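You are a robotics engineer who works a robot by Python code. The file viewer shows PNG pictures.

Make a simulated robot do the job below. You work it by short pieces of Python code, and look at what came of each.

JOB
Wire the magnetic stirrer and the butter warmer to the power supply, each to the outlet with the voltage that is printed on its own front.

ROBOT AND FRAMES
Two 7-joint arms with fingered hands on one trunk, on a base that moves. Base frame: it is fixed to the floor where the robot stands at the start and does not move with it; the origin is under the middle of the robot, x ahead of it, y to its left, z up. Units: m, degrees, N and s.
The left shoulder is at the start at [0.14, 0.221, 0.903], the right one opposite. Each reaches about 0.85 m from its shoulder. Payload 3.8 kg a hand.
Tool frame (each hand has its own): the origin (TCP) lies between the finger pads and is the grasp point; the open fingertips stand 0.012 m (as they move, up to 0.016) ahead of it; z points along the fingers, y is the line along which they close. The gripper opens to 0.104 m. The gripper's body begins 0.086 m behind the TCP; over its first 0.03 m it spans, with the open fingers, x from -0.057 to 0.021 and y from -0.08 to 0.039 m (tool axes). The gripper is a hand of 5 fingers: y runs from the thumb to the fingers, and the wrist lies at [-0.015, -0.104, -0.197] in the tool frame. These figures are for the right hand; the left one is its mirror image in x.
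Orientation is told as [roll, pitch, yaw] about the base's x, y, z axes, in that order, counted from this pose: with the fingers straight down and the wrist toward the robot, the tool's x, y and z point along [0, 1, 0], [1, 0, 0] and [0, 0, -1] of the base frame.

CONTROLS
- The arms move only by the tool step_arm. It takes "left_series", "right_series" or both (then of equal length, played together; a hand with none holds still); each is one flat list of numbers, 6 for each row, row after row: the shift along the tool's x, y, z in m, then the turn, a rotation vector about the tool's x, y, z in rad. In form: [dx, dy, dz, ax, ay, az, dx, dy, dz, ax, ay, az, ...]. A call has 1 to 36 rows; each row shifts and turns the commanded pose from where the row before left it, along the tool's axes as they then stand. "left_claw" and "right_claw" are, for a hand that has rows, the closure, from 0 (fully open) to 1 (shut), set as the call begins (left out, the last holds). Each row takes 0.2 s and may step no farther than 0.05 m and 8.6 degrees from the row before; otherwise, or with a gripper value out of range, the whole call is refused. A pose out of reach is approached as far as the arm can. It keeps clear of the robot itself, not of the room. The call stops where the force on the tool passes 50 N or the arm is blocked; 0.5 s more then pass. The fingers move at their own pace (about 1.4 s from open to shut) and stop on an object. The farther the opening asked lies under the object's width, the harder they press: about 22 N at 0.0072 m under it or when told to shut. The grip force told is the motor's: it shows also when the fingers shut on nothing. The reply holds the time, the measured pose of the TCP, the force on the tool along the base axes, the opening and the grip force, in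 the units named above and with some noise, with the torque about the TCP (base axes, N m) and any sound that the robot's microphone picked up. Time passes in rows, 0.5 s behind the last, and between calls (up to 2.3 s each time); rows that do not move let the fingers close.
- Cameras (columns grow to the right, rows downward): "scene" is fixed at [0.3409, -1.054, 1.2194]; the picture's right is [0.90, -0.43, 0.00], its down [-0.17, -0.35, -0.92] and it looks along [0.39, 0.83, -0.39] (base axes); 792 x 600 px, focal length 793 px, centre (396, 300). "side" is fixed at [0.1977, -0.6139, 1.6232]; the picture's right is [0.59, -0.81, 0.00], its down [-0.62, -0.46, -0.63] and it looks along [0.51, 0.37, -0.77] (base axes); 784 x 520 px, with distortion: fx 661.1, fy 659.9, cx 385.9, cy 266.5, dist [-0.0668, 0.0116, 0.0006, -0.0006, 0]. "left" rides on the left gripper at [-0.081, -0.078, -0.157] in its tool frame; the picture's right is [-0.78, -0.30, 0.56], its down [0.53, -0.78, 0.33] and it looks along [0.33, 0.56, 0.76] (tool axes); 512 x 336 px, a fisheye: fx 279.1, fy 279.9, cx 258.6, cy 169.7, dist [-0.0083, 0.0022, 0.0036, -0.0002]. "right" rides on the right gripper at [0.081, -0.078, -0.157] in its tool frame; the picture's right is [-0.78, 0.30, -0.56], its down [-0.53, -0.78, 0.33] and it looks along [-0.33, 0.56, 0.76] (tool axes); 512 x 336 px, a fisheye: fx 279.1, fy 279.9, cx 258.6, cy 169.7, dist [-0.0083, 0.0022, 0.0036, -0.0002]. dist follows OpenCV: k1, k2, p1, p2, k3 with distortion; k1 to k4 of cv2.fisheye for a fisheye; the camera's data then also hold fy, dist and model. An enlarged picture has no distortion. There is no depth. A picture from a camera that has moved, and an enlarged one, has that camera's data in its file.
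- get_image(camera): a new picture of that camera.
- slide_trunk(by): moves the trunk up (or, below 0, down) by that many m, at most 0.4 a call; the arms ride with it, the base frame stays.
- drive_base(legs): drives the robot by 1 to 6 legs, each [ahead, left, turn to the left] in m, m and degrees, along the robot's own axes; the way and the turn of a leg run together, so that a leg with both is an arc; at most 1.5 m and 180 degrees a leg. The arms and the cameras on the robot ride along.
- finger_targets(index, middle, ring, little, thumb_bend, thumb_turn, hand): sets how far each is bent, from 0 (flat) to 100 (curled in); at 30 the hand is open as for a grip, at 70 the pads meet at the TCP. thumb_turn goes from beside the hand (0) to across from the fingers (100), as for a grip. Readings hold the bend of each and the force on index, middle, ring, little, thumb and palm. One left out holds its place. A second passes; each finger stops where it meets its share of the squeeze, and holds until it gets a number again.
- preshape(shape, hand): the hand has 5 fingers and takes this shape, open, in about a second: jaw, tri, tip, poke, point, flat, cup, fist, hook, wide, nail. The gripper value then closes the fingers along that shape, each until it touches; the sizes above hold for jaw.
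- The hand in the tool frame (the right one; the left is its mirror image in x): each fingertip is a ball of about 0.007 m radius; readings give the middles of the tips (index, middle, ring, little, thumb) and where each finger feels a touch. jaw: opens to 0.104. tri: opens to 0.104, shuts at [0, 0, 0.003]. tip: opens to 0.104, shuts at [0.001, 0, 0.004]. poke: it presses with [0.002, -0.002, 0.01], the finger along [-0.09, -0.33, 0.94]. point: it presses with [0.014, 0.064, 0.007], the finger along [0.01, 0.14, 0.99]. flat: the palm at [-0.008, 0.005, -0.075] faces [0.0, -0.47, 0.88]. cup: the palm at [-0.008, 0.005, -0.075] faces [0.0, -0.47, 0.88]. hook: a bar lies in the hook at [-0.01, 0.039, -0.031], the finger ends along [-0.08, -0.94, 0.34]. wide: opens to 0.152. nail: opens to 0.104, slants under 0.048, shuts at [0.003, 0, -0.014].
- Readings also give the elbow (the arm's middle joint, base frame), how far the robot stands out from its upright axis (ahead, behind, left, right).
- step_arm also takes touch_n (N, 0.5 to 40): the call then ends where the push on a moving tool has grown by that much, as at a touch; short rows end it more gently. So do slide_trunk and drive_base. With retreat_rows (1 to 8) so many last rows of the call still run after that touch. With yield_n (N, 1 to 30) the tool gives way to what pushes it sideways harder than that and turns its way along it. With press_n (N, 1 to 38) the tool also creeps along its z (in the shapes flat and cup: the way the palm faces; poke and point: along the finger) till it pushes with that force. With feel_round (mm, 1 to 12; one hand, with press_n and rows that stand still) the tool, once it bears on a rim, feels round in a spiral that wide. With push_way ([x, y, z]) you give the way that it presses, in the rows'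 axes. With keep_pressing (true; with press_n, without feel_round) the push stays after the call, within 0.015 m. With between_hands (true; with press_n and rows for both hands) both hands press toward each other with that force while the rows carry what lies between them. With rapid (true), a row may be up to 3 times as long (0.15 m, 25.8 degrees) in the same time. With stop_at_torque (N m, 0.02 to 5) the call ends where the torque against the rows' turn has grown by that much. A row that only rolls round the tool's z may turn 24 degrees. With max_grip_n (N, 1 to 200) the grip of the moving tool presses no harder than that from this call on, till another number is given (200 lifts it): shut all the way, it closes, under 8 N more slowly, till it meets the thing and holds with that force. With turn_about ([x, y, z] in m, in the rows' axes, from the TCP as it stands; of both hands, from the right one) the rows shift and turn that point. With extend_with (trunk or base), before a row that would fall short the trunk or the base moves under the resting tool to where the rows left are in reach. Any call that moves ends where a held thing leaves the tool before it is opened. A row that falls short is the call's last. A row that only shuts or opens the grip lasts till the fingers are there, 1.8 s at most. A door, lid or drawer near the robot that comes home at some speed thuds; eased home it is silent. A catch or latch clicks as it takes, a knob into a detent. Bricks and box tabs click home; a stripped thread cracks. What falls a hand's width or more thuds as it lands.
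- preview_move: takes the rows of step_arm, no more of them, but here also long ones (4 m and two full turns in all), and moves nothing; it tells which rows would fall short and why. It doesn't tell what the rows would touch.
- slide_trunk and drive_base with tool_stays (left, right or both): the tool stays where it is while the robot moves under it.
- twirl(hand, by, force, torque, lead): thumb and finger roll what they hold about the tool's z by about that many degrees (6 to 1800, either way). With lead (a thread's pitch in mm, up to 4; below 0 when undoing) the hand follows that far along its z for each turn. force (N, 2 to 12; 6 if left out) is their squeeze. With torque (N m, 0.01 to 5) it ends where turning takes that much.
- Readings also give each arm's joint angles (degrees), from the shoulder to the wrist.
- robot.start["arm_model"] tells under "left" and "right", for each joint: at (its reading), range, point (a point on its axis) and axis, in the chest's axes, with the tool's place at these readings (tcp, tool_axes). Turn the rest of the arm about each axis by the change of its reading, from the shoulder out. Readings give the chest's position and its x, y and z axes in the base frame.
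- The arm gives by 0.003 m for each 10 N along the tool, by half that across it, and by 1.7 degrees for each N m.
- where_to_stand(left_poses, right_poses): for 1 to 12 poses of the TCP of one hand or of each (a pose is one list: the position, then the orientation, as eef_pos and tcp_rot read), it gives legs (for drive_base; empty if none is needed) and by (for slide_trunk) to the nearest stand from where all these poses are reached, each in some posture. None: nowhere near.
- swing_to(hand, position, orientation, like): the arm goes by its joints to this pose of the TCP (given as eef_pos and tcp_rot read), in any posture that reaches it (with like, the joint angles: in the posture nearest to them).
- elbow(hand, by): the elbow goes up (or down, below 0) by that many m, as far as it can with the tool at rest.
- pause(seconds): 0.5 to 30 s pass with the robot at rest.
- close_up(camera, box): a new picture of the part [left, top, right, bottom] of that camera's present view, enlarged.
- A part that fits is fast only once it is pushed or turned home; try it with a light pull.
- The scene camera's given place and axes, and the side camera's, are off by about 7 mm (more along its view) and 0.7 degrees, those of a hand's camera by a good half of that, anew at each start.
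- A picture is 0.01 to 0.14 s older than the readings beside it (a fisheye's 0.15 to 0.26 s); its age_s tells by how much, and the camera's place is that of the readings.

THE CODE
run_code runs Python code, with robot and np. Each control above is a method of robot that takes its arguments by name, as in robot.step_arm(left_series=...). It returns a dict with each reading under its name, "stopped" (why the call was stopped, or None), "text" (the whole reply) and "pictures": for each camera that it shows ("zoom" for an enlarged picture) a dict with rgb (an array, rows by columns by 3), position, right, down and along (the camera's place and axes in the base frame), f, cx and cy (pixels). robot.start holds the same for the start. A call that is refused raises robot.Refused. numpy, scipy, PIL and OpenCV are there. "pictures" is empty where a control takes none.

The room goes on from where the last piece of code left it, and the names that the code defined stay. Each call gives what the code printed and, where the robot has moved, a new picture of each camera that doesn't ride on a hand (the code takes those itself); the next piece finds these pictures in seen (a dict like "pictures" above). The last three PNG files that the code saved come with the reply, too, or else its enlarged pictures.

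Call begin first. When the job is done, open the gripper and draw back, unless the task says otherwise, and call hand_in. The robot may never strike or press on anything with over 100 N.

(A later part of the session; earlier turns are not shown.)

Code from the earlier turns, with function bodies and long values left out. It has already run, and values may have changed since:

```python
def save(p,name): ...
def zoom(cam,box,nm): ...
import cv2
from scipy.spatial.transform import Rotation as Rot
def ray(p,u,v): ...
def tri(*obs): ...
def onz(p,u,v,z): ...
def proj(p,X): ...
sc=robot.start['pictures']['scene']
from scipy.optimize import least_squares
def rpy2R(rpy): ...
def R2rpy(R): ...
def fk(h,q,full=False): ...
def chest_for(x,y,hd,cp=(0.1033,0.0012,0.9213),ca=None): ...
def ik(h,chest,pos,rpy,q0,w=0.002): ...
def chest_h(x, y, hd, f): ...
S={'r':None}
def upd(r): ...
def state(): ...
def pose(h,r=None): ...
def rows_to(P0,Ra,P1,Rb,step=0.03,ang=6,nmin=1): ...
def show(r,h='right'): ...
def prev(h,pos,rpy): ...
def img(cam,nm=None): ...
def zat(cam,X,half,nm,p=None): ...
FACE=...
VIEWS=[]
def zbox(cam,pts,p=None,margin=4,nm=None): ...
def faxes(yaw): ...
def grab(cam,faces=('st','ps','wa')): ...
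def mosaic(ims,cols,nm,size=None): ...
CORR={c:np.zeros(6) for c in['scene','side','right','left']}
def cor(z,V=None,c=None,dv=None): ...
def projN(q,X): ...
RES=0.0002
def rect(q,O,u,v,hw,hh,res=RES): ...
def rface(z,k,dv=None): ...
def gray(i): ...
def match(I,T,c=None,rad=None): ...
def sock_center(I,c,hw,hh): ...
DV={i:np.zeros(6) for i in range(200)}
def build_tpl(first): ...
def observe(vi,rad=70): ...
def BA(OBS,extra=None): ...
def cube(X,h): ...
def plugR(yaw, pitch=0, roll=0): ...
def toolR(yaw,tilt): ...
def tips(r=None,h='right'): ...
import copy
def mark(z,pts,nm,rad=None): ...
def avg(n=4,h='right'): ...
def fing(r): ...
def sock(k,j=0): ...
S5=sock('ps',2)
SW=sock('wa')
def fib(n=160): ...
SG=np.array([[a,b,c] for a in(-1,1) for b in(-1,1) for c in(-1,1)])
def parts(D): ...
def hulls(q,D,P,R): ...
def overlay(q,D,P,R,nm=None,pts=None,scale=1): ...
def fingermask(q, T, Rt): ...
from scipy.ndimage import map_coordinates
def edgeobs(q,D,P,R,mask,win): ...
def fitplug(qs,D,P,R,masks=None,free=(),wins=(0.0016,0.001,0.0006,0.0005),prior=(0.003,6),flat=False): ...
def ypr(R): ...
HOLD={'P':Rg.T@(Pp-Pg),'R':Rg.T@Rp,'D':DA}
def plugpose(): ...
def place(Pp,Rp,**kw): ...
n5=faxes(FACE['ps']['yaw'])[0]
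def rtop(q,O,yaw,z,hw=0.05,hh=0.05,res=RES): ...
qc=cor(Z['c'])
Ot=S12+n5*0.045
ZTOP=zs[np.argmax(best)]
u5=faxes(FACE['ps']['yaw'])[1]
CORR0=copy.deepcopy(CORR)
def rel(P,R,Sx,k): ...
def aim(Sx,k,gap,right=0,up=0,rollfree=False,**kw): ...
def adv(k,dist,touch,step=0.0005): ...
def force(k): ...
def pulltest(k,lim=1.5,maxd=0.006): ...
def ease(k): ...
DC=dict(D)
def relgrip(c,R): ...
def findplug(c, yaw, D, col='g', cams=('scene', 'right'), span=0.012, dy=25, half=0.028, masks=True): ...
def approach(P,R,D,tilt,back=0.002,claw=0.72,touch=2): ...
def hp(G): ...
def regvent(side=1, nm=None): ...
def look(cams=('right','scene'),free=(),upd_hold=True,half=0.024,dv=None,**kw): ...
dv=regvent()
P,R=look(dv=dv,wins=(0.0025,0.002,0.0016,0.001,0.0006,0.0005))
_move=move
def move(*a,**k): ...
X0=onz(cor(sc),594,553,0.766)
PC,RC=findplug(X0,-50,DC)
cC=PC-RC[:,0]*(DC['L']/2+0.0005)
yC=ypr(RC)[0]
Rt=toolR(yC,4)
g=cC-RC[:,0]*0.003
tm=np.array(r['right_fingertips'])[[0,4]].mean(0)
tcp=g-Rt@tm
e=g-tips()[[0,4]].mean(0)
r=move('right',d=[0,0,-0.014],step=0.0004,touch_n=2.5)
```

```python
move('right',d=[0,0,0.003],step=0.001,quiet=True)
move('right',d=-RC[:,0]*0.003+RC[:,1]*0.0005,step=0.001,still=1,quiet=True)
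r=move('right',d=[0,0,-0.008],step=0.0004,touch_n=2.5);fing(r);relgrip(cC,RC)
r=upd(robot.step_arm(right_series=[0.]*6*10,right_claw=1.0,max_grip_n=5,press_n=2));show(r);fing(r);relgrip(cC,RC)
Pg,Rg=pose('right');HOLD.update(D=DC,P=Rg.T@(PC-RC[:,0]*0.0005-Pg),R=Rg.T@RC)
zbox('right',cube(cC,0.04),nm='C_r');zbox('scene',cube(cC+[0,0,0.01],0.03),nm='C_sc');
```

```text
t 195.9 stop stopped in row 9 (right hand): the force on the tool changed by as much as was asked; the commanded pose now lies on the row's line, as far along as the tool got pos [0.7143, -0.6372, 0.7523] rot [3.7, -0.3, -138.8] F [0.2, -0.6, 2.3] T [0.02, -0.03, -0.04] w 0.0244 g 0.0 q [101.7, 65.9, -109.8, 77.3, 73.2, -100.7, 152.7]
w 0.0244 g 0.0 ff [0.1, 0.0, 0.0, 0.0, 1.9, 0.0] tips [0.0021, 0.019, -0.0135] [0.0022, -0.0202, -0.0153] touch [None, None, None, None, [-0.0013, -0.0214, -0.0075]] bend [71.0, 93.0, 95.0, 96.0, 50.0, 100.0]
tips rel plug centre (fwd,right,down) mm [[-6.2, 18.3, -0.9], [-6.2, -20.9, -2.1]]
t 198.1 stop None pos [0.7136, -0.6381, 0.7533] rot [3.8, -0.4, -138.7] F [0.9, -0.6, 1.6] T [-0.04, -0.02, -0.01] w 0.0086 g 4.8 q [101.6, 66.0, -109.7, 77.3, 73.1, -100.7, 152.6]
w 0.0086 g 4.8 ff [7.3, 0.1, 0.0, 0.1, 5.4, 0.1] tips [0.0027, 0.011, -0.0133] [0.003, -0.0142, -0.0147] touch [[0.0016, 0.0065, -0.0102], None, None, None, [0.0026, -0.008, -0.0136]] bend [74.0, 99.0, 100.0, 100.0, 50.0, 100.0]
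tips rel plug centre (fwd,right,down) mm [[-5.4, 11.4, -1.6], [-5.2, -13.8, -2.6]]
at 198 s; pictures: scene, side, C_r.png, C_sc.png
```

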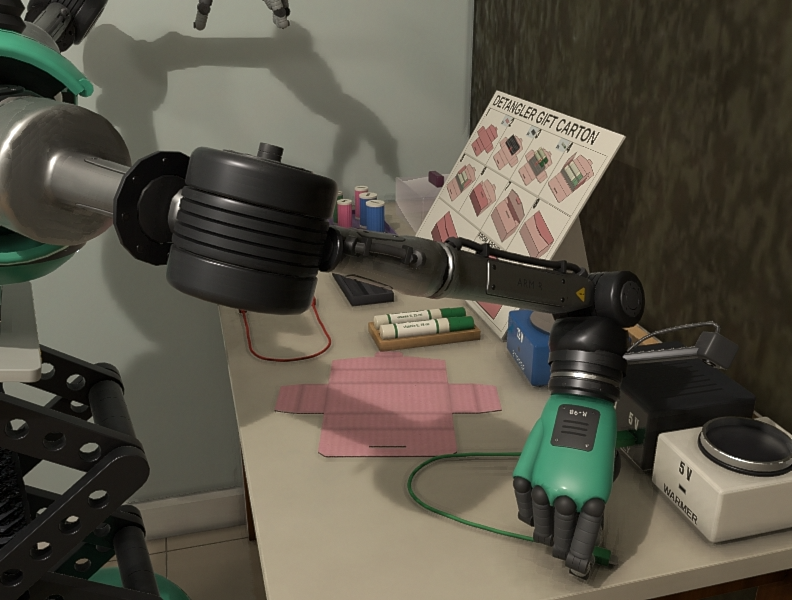

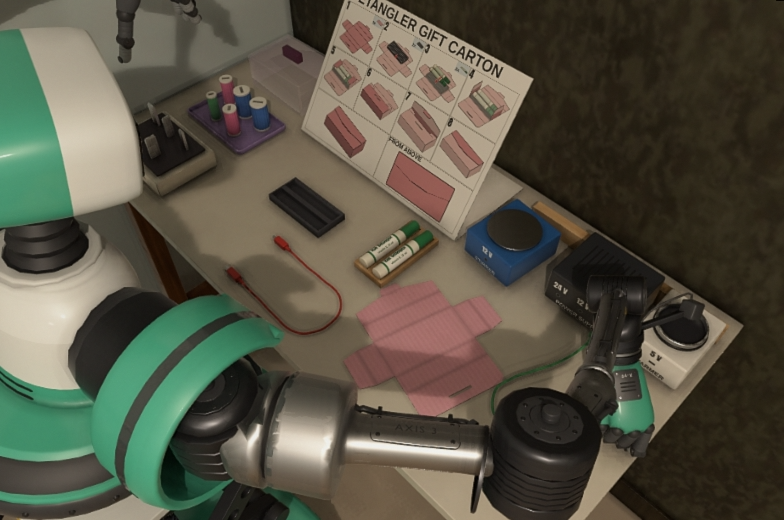

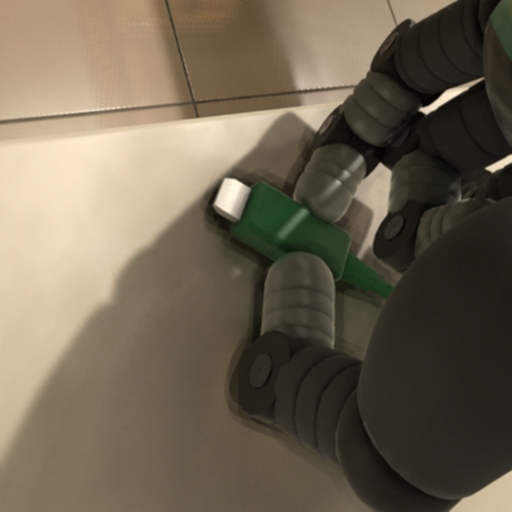

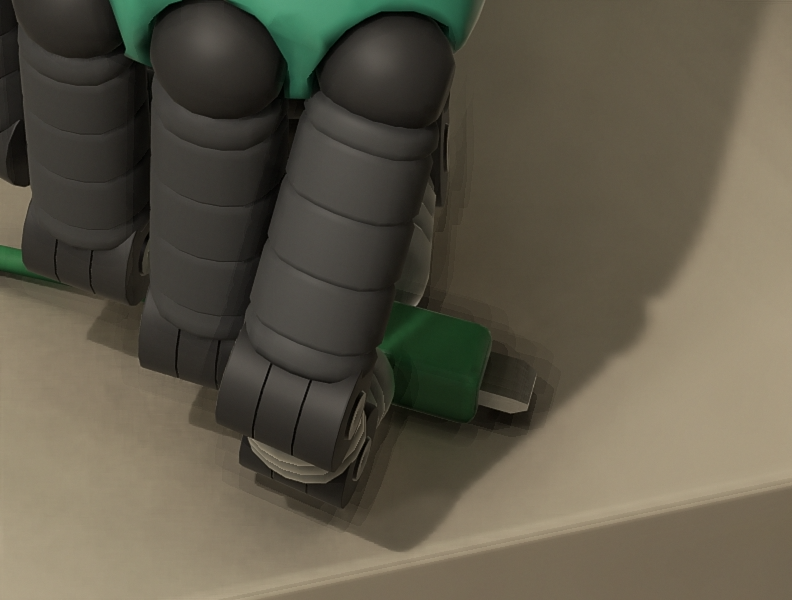

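```python
r=move('right',d=[0,0,0.007],step=0.002,still=2);fing(r)
def fingermask(q,T,Rt):
    M=np.zeros(q['rgb'].shape[:2],np.uint8);nail=S['r']['right_shape']=='nail'
    path=[(0,0,0,0.008),(0,0.016,-0.001,0.0095),(0.002,0.032,-0.018,0.011),(0.008,0.025,-0.06,0.011)] if nail else [(0,0,0,0.008),(0.001,0.010,-0.012,0.0095),(0.005,0.022,-0.032,0.011),(0.01,0.02,-0.07,0.011)]
    path=np.array(path)
    for t,sg in((T[0],1),(T[4],-1)):
        if q['cam']=='scene' and sg*(Rt[:,1]@(q['position']-t))<0: continue
        for a,b in zip(path[:-1],path[1:]):
            for s in np.linspace(0,1,6):
                v=a+(b-a)*s;X=t+Rt@np.array([v[0]*(sg>0),sg*v[1],v[2]]);uv=projN(q,X);dist=(X-q['position'])@q['along']
                cv2.circle(M,(int(uv[0]),int(uv[1])),int(v[3]*q['f']/dist),1,-1)
    return M
W6=(0.0025,0.002,0.0016,0.001,0.0006,0.0005)
P,R=look(wins=W6)
r=upd(robot.pause(seconds=4));fing(r)
P,R=look()
```

```text
t 199.4 stop None pos [0.7146, -0.6387, 0.7575] rot [3.7, -0.4, -138.7] F [-0.1, 0.2, -0.7] T [0.01, -0.04, 0.01] w 0.0085 g 5.5 q [102.1, 66.4, -109.4, 77.7, 73.0, -101.5, 152.4]
w 0.0085 g 5.5 ff [4.9, 0.0, 0.0, 0.0, 4.8, 0.0] tips [0.0027, 0.011, -0.0133] [0.003, -0.0142, -0.0147] touch [[0.002, 0.005, -0.0126], None, None, None, [0.0016, -0.008, -0.0145]] bend [74.0, 99.0, 100.0, 100.0, 50.0, 100.0]
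plug front [ 0.727  -0.6537  0.7706] ypr [-49.8  -1.1   3.3] err 0.045 n [92, 51] inhand [ 20.4   0.7 -11.9]
w 0.0085 g 5.0 ff [5.2, 0.0, 0.0, 0.0, 5.2, 0.1] tips [0.0041, 0.0103, -0.0146] [0.0014, -0.0137, -0.0149] touch [[0.0018, 0.0049, -0.0106], None, None, None, [0.0019, -0.0086, -0.0138]] bend [74.0, 99.0, 100.0, 100.0, 50.0, 100.0]
plug front [ 0.7275 -0.6529  0.7706] ypr [-47.4  -1.2   4.1] err 0.046 n [90, 45] inhand [ 20.1  -0.1 -11.9]
at 204 s; pictures: scene, side, o_right.png, o_scene.png
```

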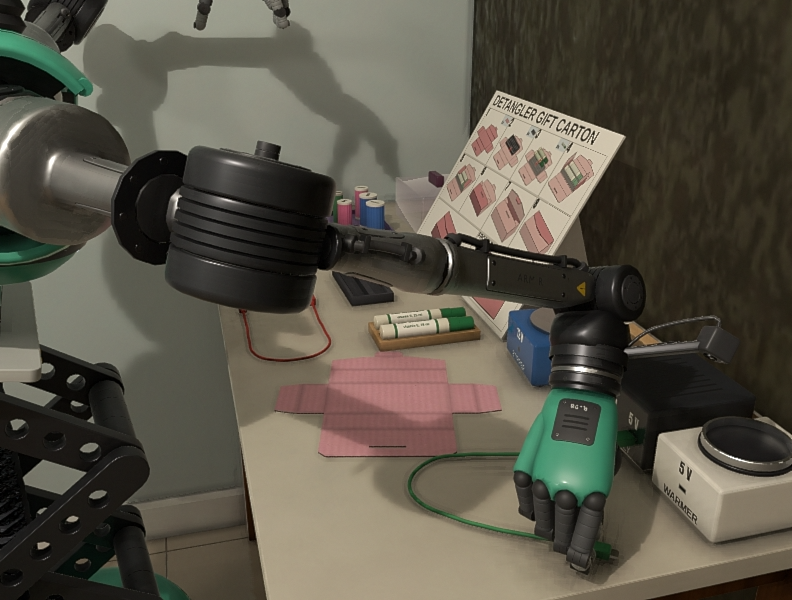

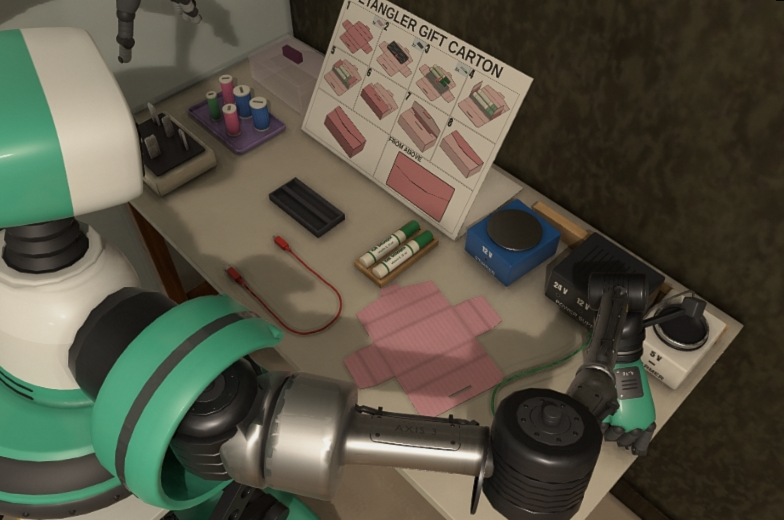

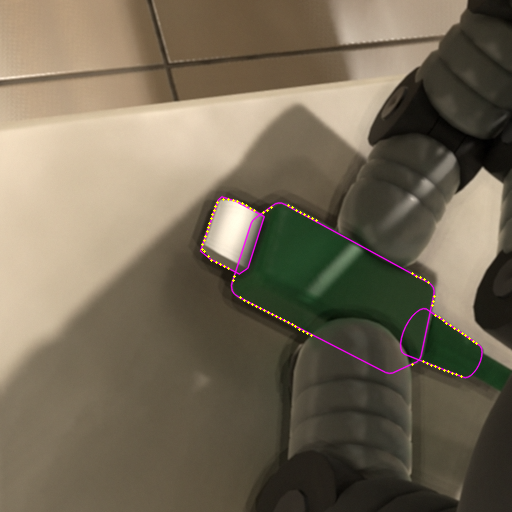

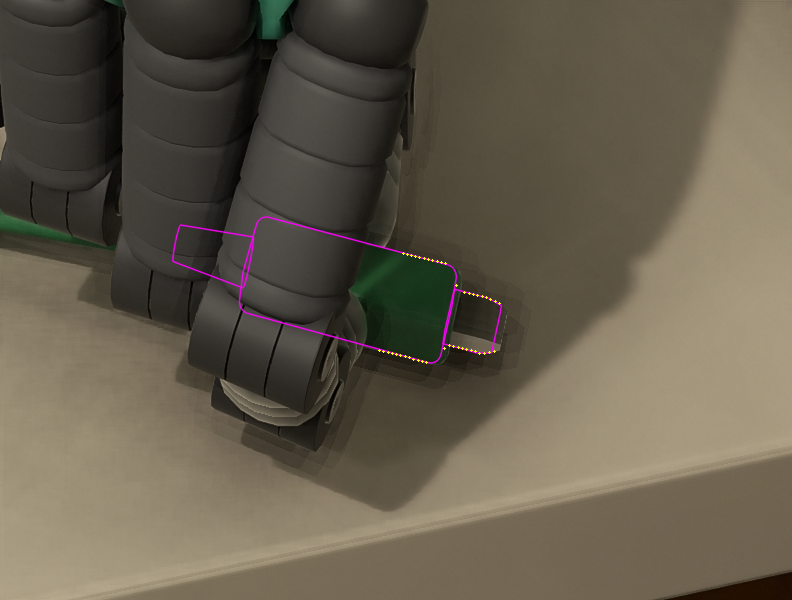

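```python
r=aim(SW,'wa',0.03,up=-0.017,step=0.005,ang=2,still=2);fing(r)
P,R=look(wins=W6);rel(P,R,SW,'wa')
r=upd(robot.step_arm(right_series=[0.]*6*6,right_claw=1.0,max_grip_n=9));fing(r)
P,R=look(wins=W6);rel(P,R,SW,'wa')
r=upd(robot.pause(seconds=4));fing(r)
P,R=look(wins=W6);rel(P,R,SW,'wa')
```

```text
t 208.7 stop None pos [0.7715, -0.6205, 0.7585] rot [4.9, -4.3, -101.2] F [-0.2, 0.0, 0.3] T [0.0, -0.01, 0.0] w 0.0085 g 5.6 q [104.9, 66.1, -113.8, 87.1, 55.2, -89.1, 130.9]
w 0.0085 g 5.6 ff [5.2, 0.1, 0.0, 0.1, 5.2, 0.0] tips [0.0041, 0.0103, -0.0146] [0.0024, -0.0135, -0.0151] touch [[0.0001, 0.0048, -0.0108], None, None, None, [0.0018, -0.0077, -0.0134]] bend [74.0, 99.0, 100.0, 100.0, 50.0, 100.0]
plug front [ 0.7899 -0.6234  0.7711] ypr [-10.7  -1.   -1.4] err 0.035 n [91, 16] inhand [ 19.7   0.1 -10.9]
tip: in -30.29 right 0.21 up -17.19 mm; dyaw -0.7 pitch -1.0 roll -1.4
w 0.0084 g 9.4 ff [8.0, 0.0, 0.0, 0.0, 8.0, 0.0] tips [0.0041, 0.0103, -0.0146] [0.0028, -0.0139, -0.0154] touch [[0.002, 0.0054, -0.0108], None, None, None, [0.0036, -0.0089, -0.0141]] bend [75.0, 100.0, 100.0, 100.0, 50.0, 100.0]
plug front [ 0.7903 -0.6238  0.7717] ypr [-12.5   1.4  -3.3] err 0.035 n [91, 16] inhand [ 20.2   0.5 -11.4]
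tip: in -29.84 right 0.77 up -16.32 mm; dyaw -2.5 pitch 1.4 roll -3.3
w 0.0084 g 9.7 ff [7.8, 0.1, 0.0, 0.1, 8.0, 0.0] tips [0.0041, 0.0103, -0.0146] [0.0028, -0.0139, -0.0154] touch [[0.0017, 0.0049, -0.0103], None, None, None, [0.0029, -0.0076, -0.0133]] bend [75.0, 100.0, 100.0, 100.0, 50.0, 100.0]
plug front [ 0.7917 -0.6217  0.7737] ypr [-8.2  2.1  0.8] err 0.028 n [89, 9] inhand [ 21.3  -1.8 -13.4]
tip: in -28.84 right -2.10 up -14.26 mm; dyaw 1.8 pitch 2.1 roll 0.8
at 216 s; pictures: scene, side, o_right.png, o_scene.png
```

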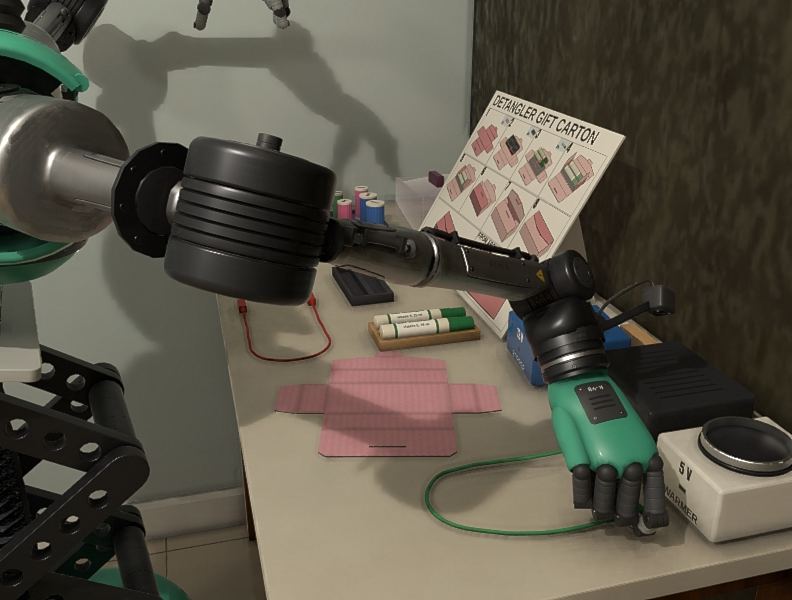

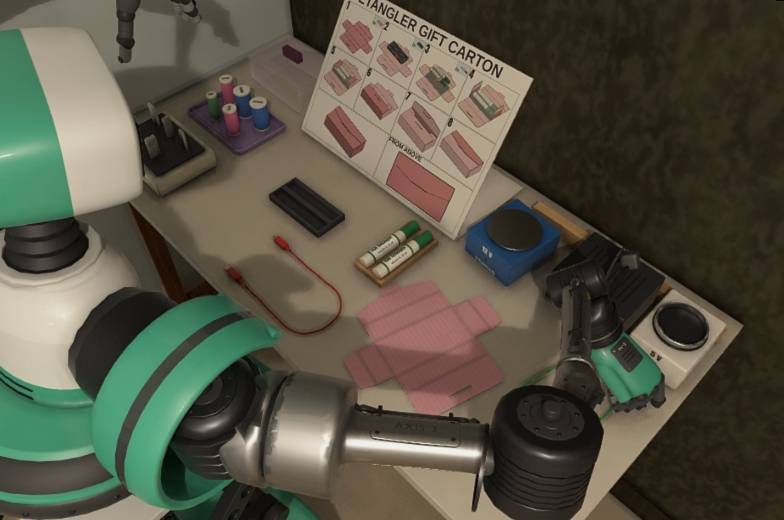

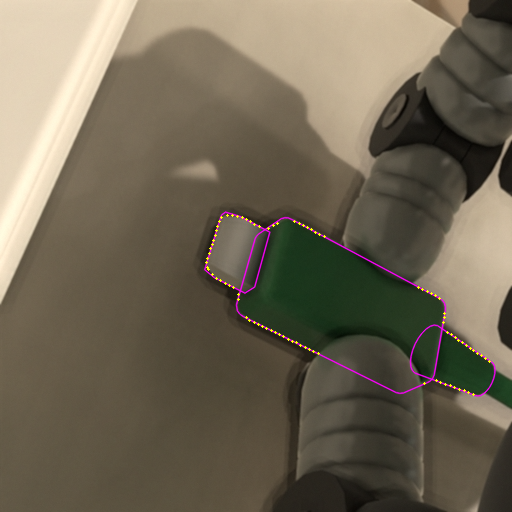

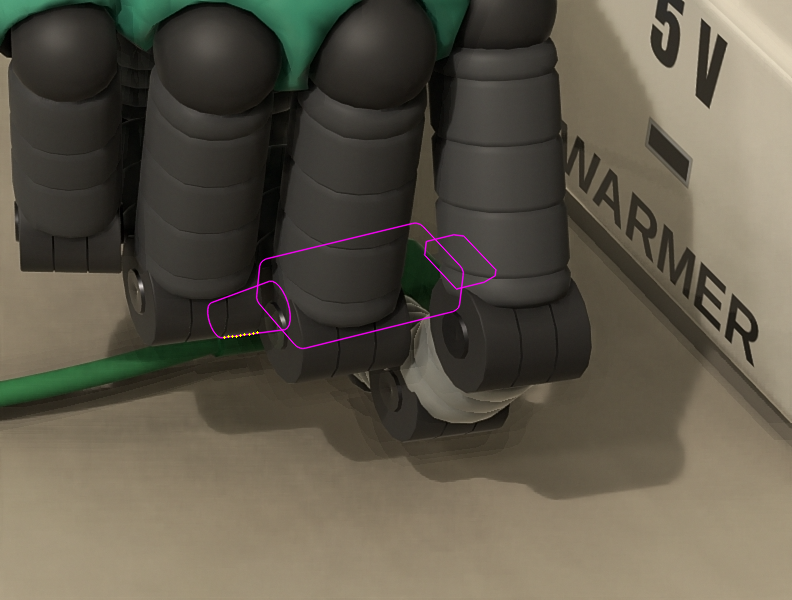

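```python
def boxpts(k,B):
    n,u,v=faxes(FACE[k]['yaw']);O=FACE[k]['O'];c,W,L,top,bot,rr=B
    X=((SG*np.array([L/2-rr,W/2-rr,(top+bot)/2-rr]))[:,None,:]+SPH2[None]*rr).reshape(-1,3)+np.array([L/2,c,(bot-top)/2])
    return O+X@np.array([n,u,v])
SPH2=fib(300)
def boxedges(q,X,win,mask=None,minlen=0.01):
    I=cv2.GaussianBlur(np.asarray(q['rgb']).astype(np.float32),(0,0),0.8);hh,ww=I.shape[:2]
    uv=projN(q,X);idx=cv2.convexHull(uv.astype(np.float32),returnPoints=False)[:,0];cen=uv[idx].mean(0);out=[]
    for a,b in zip(idx,np.roll(idx,-1)):
        if np.linalg.norm(X[a]-X[b])<minlen:continue
        d=uv[b]-uv[a];nrm=np.array([d[1],-d[0]])/np.linalg.norm(d)
        if nrm@(uv[a]-cen)<0:nrm=-nrm
        n=int(np.linalg.norm(X[a]-X[b])/0.002)
        for t in (np.arange(n)+.5)/n:
            Xp=X[a]+t*(X[b]-X[a]);p_=projN(q,Xp);mm=((Xp-q['position'])@q['along'])/q['f'];w=max(2,win/mm)
            if not(w+4<p_[0]<ww-w-4 and w+4<p_[1]<hh-w-4):continue
            if mask is not None and mask[int(p_[1]),int(p_[0])]:continue
            s=np.arange(-w-1,w+1.01,0.25);xy=p_[None]+s[:,None]*nrm
            pr=np.stack([map_coordinates(I[...,c_],[xy[:,1],xy[:,0]],order=1,mode='nearest') for c_ in range(3)],1)
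            gm=np.linalg.norm(pr[8:]-pr[:-8],axis=1)/2;k=(gm*np.exp(-0.5*(s[4:-4]/w)**2)).argmax()
            if gm[k]<5 or k in(0,len(gm)-1):continue
            out.append((a,b,p_+s[4+k]*nrm,mm))
    return out
def eres(q,X,e):
    if not e:return np.zeros(0)
    A=projN(q,X[[o[0] for o in e]]);B=projN(q,X[[o[1] for o in e]]);p_=np.array([o[2] for o in e]);d=B-A;d/=np.linalg.norm(d,axis=1)[:,None]
    return ((p_-A)[:,0]*d[:,1]-(p_-A)[:,1]*d[:,0])*np.array([o[3] for o in e])/0.00015
def fitbox(k,qs,B):
    B=np.array(B,float);B0=B.copy()
    for win in(0.004,0.003,0.002,0.001,0.0007):
        E=[boxedges(q,boxpts(k,B),win) for q in qs]
        s=least_squares(lambda b:np.concatenate([eres(q,boxpts(k,b),e) for q,e in zip(qs,E)]+[(b-B0)/0.003]),B,x_scale=0.001,loss='cauchy',f_scale=max(1,win/0.001));B=s.x
    print(k,B*1000,np.median(np.abs(s.fun))*0.15);return B,E
def drawbox(q,X,e):
    I=np.asarray(q['rgb']).astype(np.uint8).copy();uv=projN(q,X)
    cv2.polylines(I,[cv2.convexHull((uv*16).astype(np.int32))],True,(255,0,255),1,cv2.LINE_AA,4)
    for o in e:cv2.circle(I,(int(round(o[2][0])),int(round(o[2][1]))),1,(0,255,255),-1)
    return I
CORR1=copy.deepcopy(CORR)
def vq(i,k): 
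    z=VIEWS[i]['z'][k];return cor(z,c=CORR0[z['cam']],dv=DV[i])
qs=[vq(i,'wa') for i in(0,2,3,4,5,6,10)]+[qc]
BW,E=fitbox('wa',qs,[0,0.094,0.092,0.029,0.024,0.003])
mosaic([drawbox(q,boxpts('wa',BW),e) for q,e in zip(qs,E)],3,'m',(520,460))
```

```text
wa [-0.1001 95.3025 96.0348 30.4039 24.6704  3.8909] 0.04457855240866714
at 216 s; pictures: m.png
```

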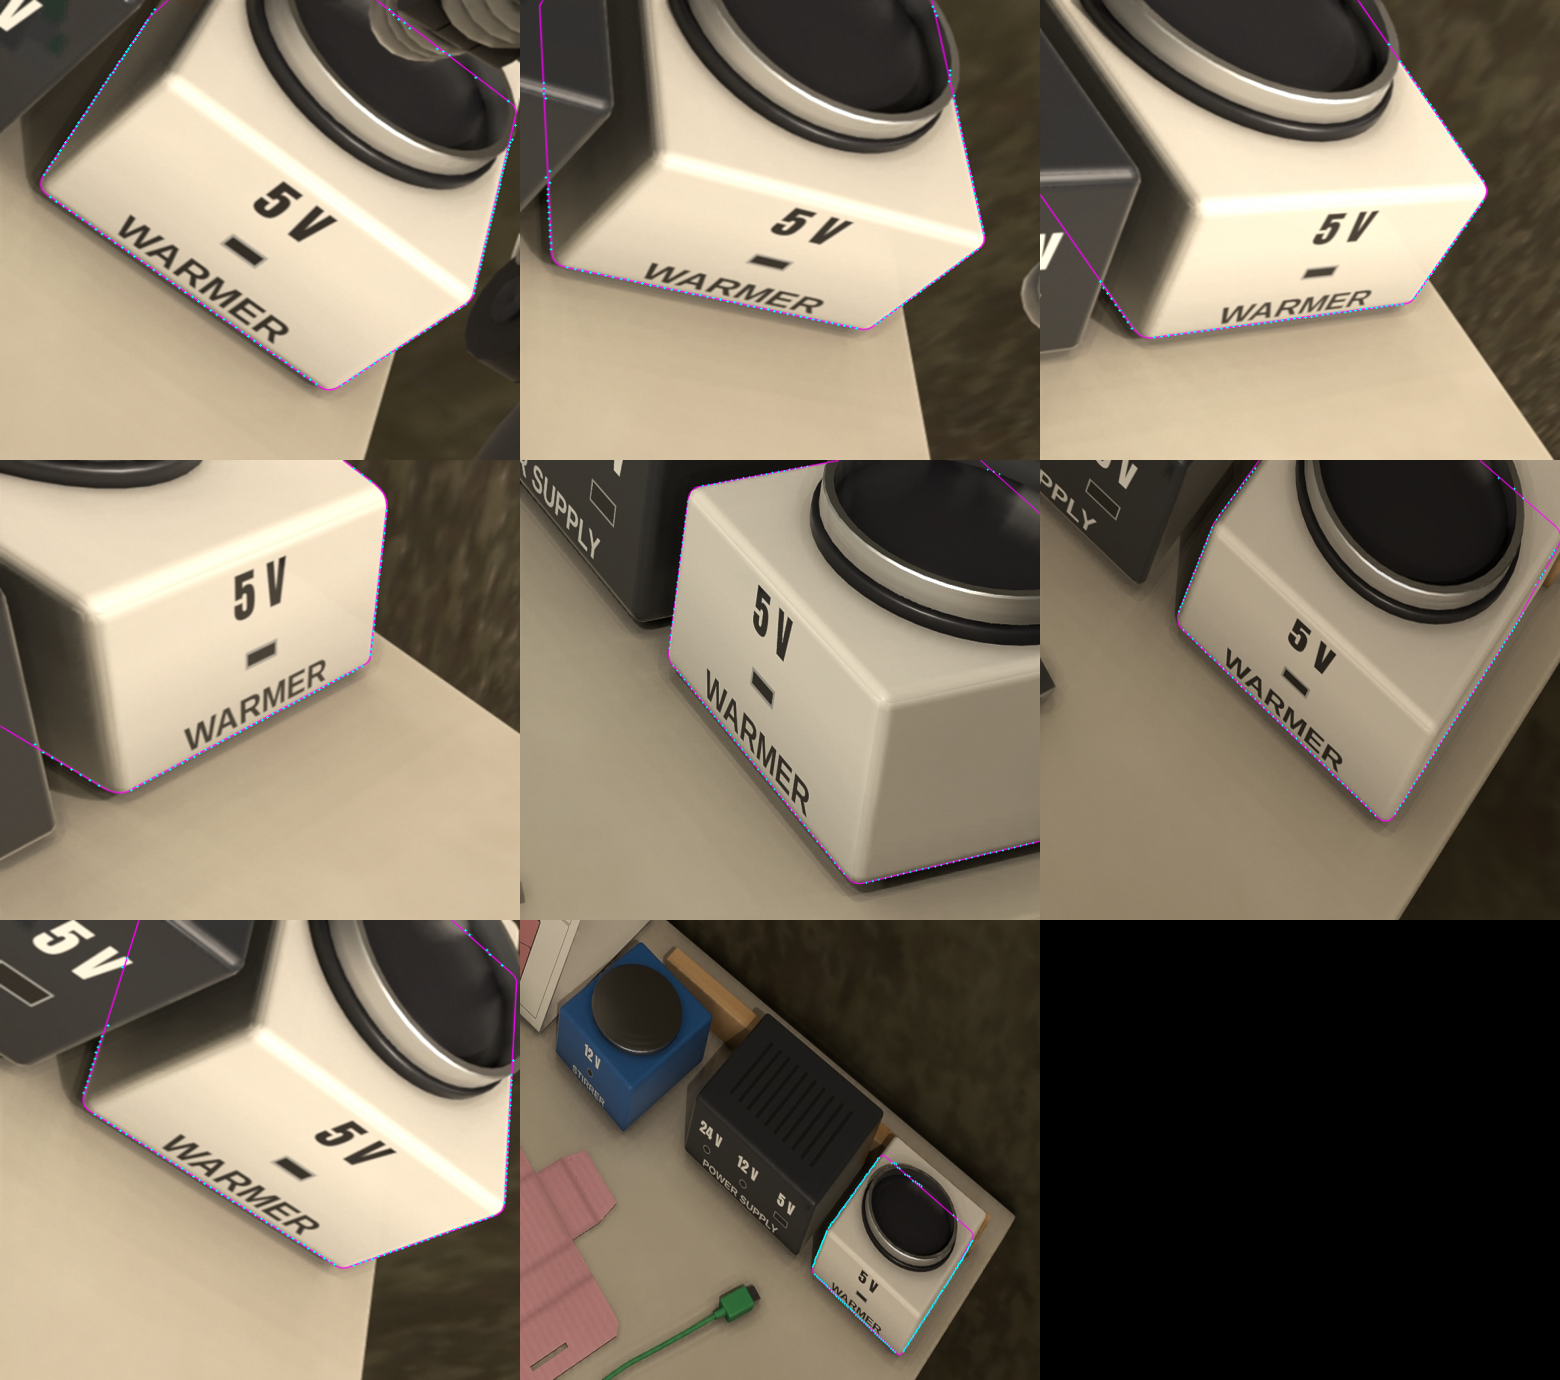

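```python
BW[2]=0.118
BW,E=fitbox('wa',qs,BW)
BOX={'wa':BW}
def register(ks,nm='reg'):
    # locate the hand camera against box edges; returns dv for cor()
    p=img('right');zs=[]
    for k in ks:
        X=boxpts(k,BOX[k])[::37];uv=np.array([proj(p,x) for x in X]);lo=np.clip(uv.min(0)-6,0,[512,336]);hi=np.clip(uv.max(0)+6,0,[512,336])
        if (hi-lo).min()<20:continue
        mid=(lo+hi)/2
        for bx in([lo[0],lo[1],mid[0],mid[1]],[mid[0],lo[1],hi[0],mid[1]],[lo[0],mid[1],mid[0],hi[1]],[mid[0],mid[1],hi[0],hi[1]]):
            z=robot.close_up(camera='right',box=[float(x) for x in bx])['pictures']['zoom'];z['cam']='right';zs.append((k,z))
    XS={k:boxpts(k,BOX[k]) for k in ks};x=np.zeros(6);Pt,Rt=pose('right');T=tips()
    C0=cor(zs[0][1])['position']
    for win in(0.003,0.002,0.001,0.0007):
        E=[boxedges(cor(z,dv=x),XS[k],win,fingermask(cor(z),T,Rt)) for k,z in zs]
        s=least_squares(lambda x:np.concatenate([eres(cor(z,dv=x),XS[k],e)*0.4 for (k,z),e in zip(zs,E)]+[x[:3]/0.0012,x[3:]/np.radians(0.25)]),x,x_scale=0.001,loss='cauchy',f_scale=max(0.5,win/0.002));x=s.x
    print('cam shift mm',(x[:3]*1e3).round(2),'deg',np.degrees(x[3:]).round(2),'n',sum(map(len,E)),'med',round(np.median(np.abs(s.fun))*0.15/0.4,3))
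    mosaic([drawbox(cor(z,dv=x),XS[k],e) for (k,z),e in zip(zs,E)],4 if len(zs)>4 else 2,nm,(400,400))
    return x
def camT(q): return q['position'],np.array([q['right'],q['down'],q['along']]).T
def look2(ks,cams=('right','scene'),wins=W6,prior=(0.003,6),half=0.024,lock=None):
    state();dv=register(ks);P,R=plugpose();c=P-R[:,0]*0.008
    qs=[cor(zbox(cm,cube(c,half)),dv=dv if cm=='right' else None) for cm in cams];T=tips();Pt,Rt=pose('right')
    Cp,Cr=camT(qs[0])
    if 'Pc' in HOLD: P,R=Cp+Cr@HOLD['Pc'],Cr@HOLD['Rc']
    ms=[fingermask(q,T,Rt) for q in qs]
    D,P,R,E,e=fitplug(qs,HOLD['D'],P,R,ms,(),wins=wins,prior=prior)
    HOLD.update(P=Rt.T@(P-Pt),R=Rt.T@R)
    Pc,Rc=Cr.T@(P-Cp),Cr.T@R
    if len(cams)>1: HOLD.update(Pc=Pc,Rc=Rc)
    for q,ee in zip(qs,E):overlay(q,D,P,R,'o_'+q['cam'],[o[3] for o in ee])
    print('plug',P,'ypr',ypr(R).round(1),'err',round(e,3),'n',[len(x) for x in E],'in cam',(Pc*1000).round(2),'dist',round(np.linalg.norm(Pc)*1e3,2),'rot in cam',Rot.from_matrix(Rc).as_euler('ZYX',degrees=True).round(1))
    S['qs']=qs;return P,R
Pt,Rt=pose('right');HOLD.update(P=np.array([0.0200,0.0003,-0.0115]),R=Rt.T@plugR(-11.5,0,-1.5))
r=place(SW-n5*0.042+u5*0.008,plugR(-42),step=0.004,ang=2,still=3);fing(r)
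P,R=look2(['wa'])
```

```text
wa [ -0.1069  95.2835 119.6501  30.4129  24.6705   3.8837] 0.03938805170761197
t 219.4 stop None pos [0.7699, -0.6187, 0.7745] rot [5.0, -2.6, -131.7] F [0.7, -0.9, 0.1] T [-0.02, 0.01, -0.03] w 0.0078 g 9.1 q [101.2, 56.8, -106.7, 69.7, 69.1, -102.6, 146.6]
w 0.0078 g 9.1 ff [7.6, 0.0, 0.0, 0.0, 8.2, 0.1] tips [0.0028, 0.0092, -0.014] [0.0044, -0.0133, -0.0148] touch [[0.0024, 0.0054, -0.012], None, None, None, [0.003, -0.0078, -0.0128]] bend [75.0, 100.0, 100.0, 100.0, 50.0, 100.0]
cam shift mm [0.95 0.58 1.2 ] deg [ 0.04 -0.07  0.03] n 109 med 0.034
plug [ 0.7843 -0.6311  0.7869] ypr [-45.8   0.2   2. ] err 0.047 n [90, 26] in cam [ -8.29  24.25 174.33] dist 176.2 rot in cam [-145.    12.7   40.6]
at 220 s; pictures: scene, side, reg.png, o_right.png, o_scene.png
```

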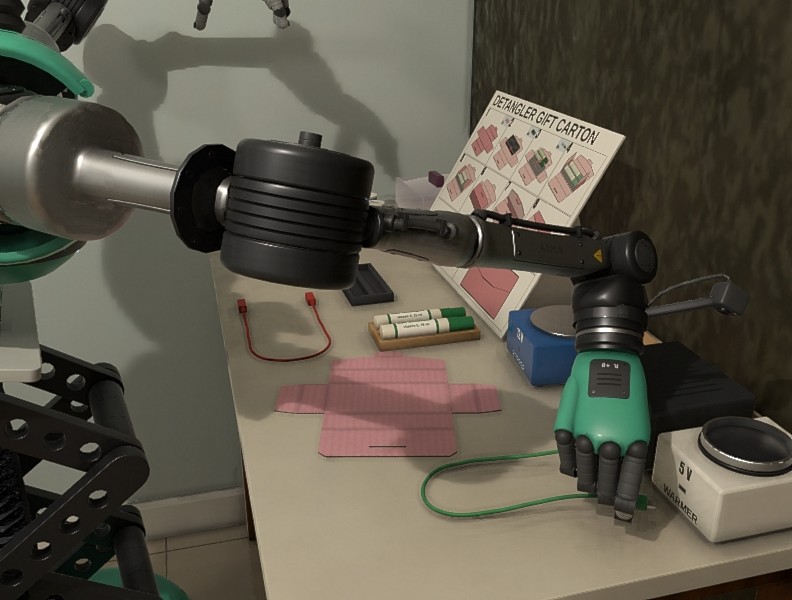

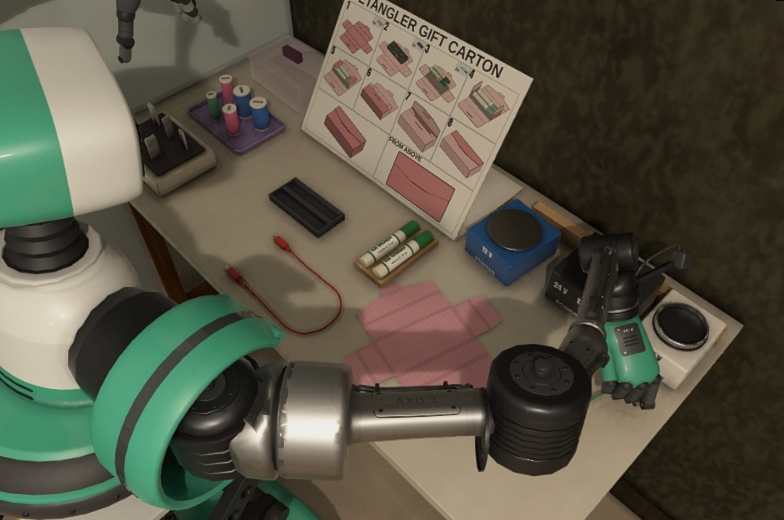

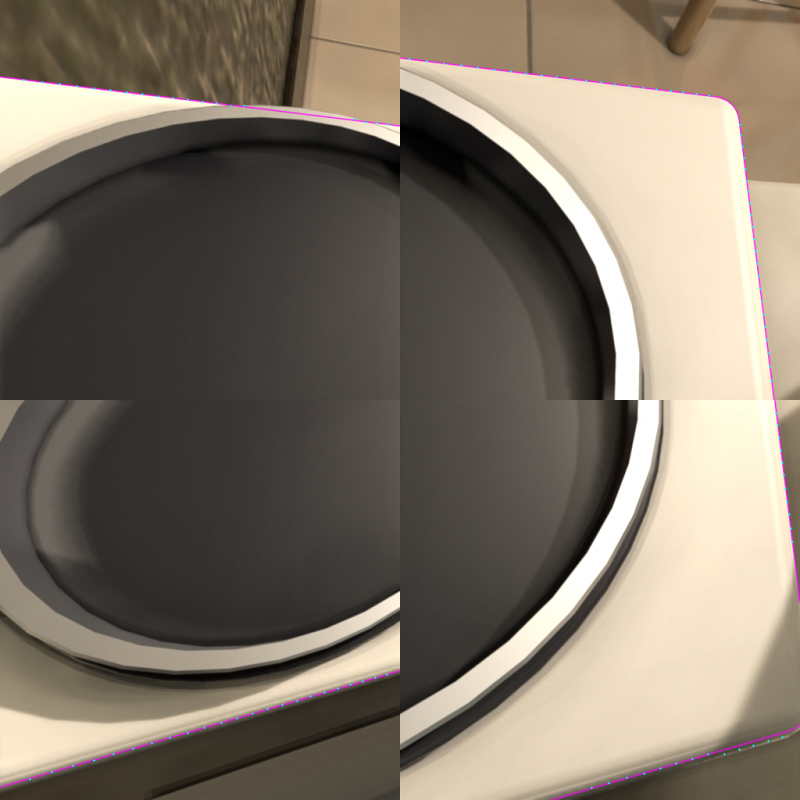

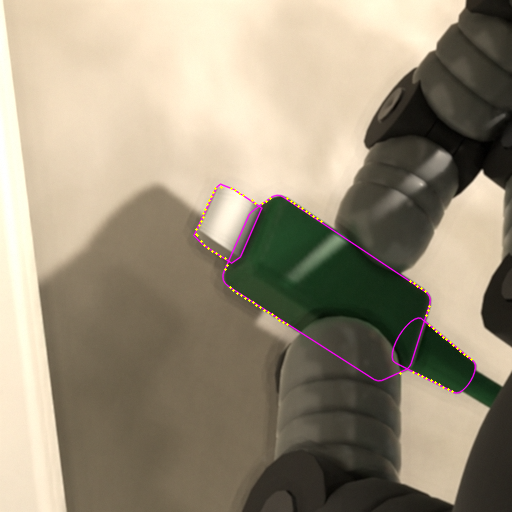

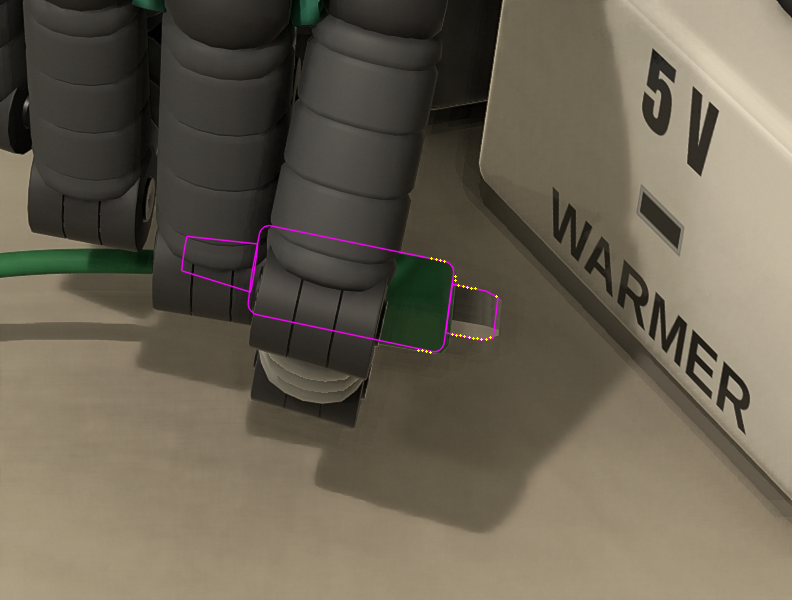

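```python
def fitheld(q,D,P,R,mask,Rt,pin,wins=W6,extra_q=None):
    # one view; the pinched spot keeps its height along the tool's z
    P0,R0_=P.copy(),R.copy();x=np.zeros(6);pt=parts(D)
    un=lambda x:(P0+x[:3],R0_@Rot.from_rotvec(x[3:]).as_matrix())
    for win in wins:
        P,R=un(x);e=edgeobs(q,D,P,R,mask,win)
        def res(x):
            P,R=un(x)
            A=projN(q,P+np.array([pt[o[0]][o[1]] for o in e])@R.T);B=projN(q,P+np.array([pt[o[0]][o[2]] for o in e])@R.T)
            p_=np.array([o[3] for o in e]);d=B-A;d/=np.linalg.norm(d,axis=1)[:,None]
            rr=((p_-A)[:,0]*d[:,1]-(p_-A)[:,1]*d[:,0])*e[0][4]/0.00015
            rr=np.sign(rr)*np.sqrt(np.log1p(rr**2))*0.6
            dp=Rt.T@((P+R@pin)-(P0+R0_@pin))
            return np.r_[rr,dp/np.array([0.001,0.001,0.0001]),x[3:]/np.radians([1.5,1.0,5])]
        s=least_squares(res,x,x_scale=np.r_[[0.001]*3,[0.05]*3],max_nfev=40);x=s.x
    P,R=un(x);return P,R,e
def look1(ks,pin=np.array([-0.019,0,-0.002]),half=0.024):
    state();dv=register(ks);P,R=plugpose();c=P-R[:,0]*0.008
    q=cor(zbox('right',cube(c,half)),dv=dv);T=tips();Pt,Rt=pose('right');Cp,Cr=camT(q)
    P,R,e=fitheld(q,HOLD['D'],Cp+Cr@HOLD['Pc'],Cr@HOLD['Rc'],fingermask(q,T,Rt),Rt,pin)
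    HOLD.update(P=Rt.T@(P-Pt),R=Rt.T@R);Pc,Rc=Cr.T@(P-Cp),Cr.T@R
    overlay(q,HOLD['D'],P,R,'o_right',[o[3] for o in e]);q2=cor(zbox('scene',cube(c,half)));overlay(q2,HOLD['D'],P,R,'o_scene')
    print('plug',P,'ypr',ypr(R).round(1),'n',len(e),'in cam',(Pc*1000).round(2),'dist',round(np.linalg.norm(Pc)*1e3,2),'rot in cam',Rot.from_matrix(Rc).as_euler('ZYX',degrees=True).round(1))
    S['qs']=[q,q2];return P,R
r=aim(SW,'wa',0.016,step=0.004,ang=2,still=3);fing(r)
P,R=look1(['wa']);rel(P,R,SW,'wa')
```

```text
t 224.2 stop None pos [0.784, -0.6248, 0.7753] rot [4.8, -4.6, -95.8] F [-0.3, 0.3, 0.1] T [0.01, -0.02, 0.0] w 0.0077 g 9.5 q [105.5, 67.1, -111.6, 87.4, 53.0, -88.2, 124.6]
w 0.0077 g 9.5 ff [8.2, 0.0, 0.0, 0.0, 8.6, 0.0] tips [0.0031, 0.0102, -0.013] [0.0027, -0.0127, -0.0148] touch [[0.003, 0.0048, -0.0121], None, None, None, [0.0012, -0.0084, -0.0149]] bend [74.0, 100.0, 100.0, 100.0, 50.0, 100.0]
cam shift mm [0.52 0.23 0.05] deg [0.05 0.1  0.05] n 239 med 0.065
plug [ 0.8031 -0.6245  0.7869] ypr [-5.7  0.6  0.1] n 89 in cam [ -8.06  25.47 173.52] dist 175.56 rot in cam [-148.2   16.1   40. ]
tip: in -17.14 right -1.54 up -1.19 mm; dyaw 4.3 pitch 0.6 roll 0.1
at 225 s; pictures: scene, side, reg.png, o_right.png, o_scene.png
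```

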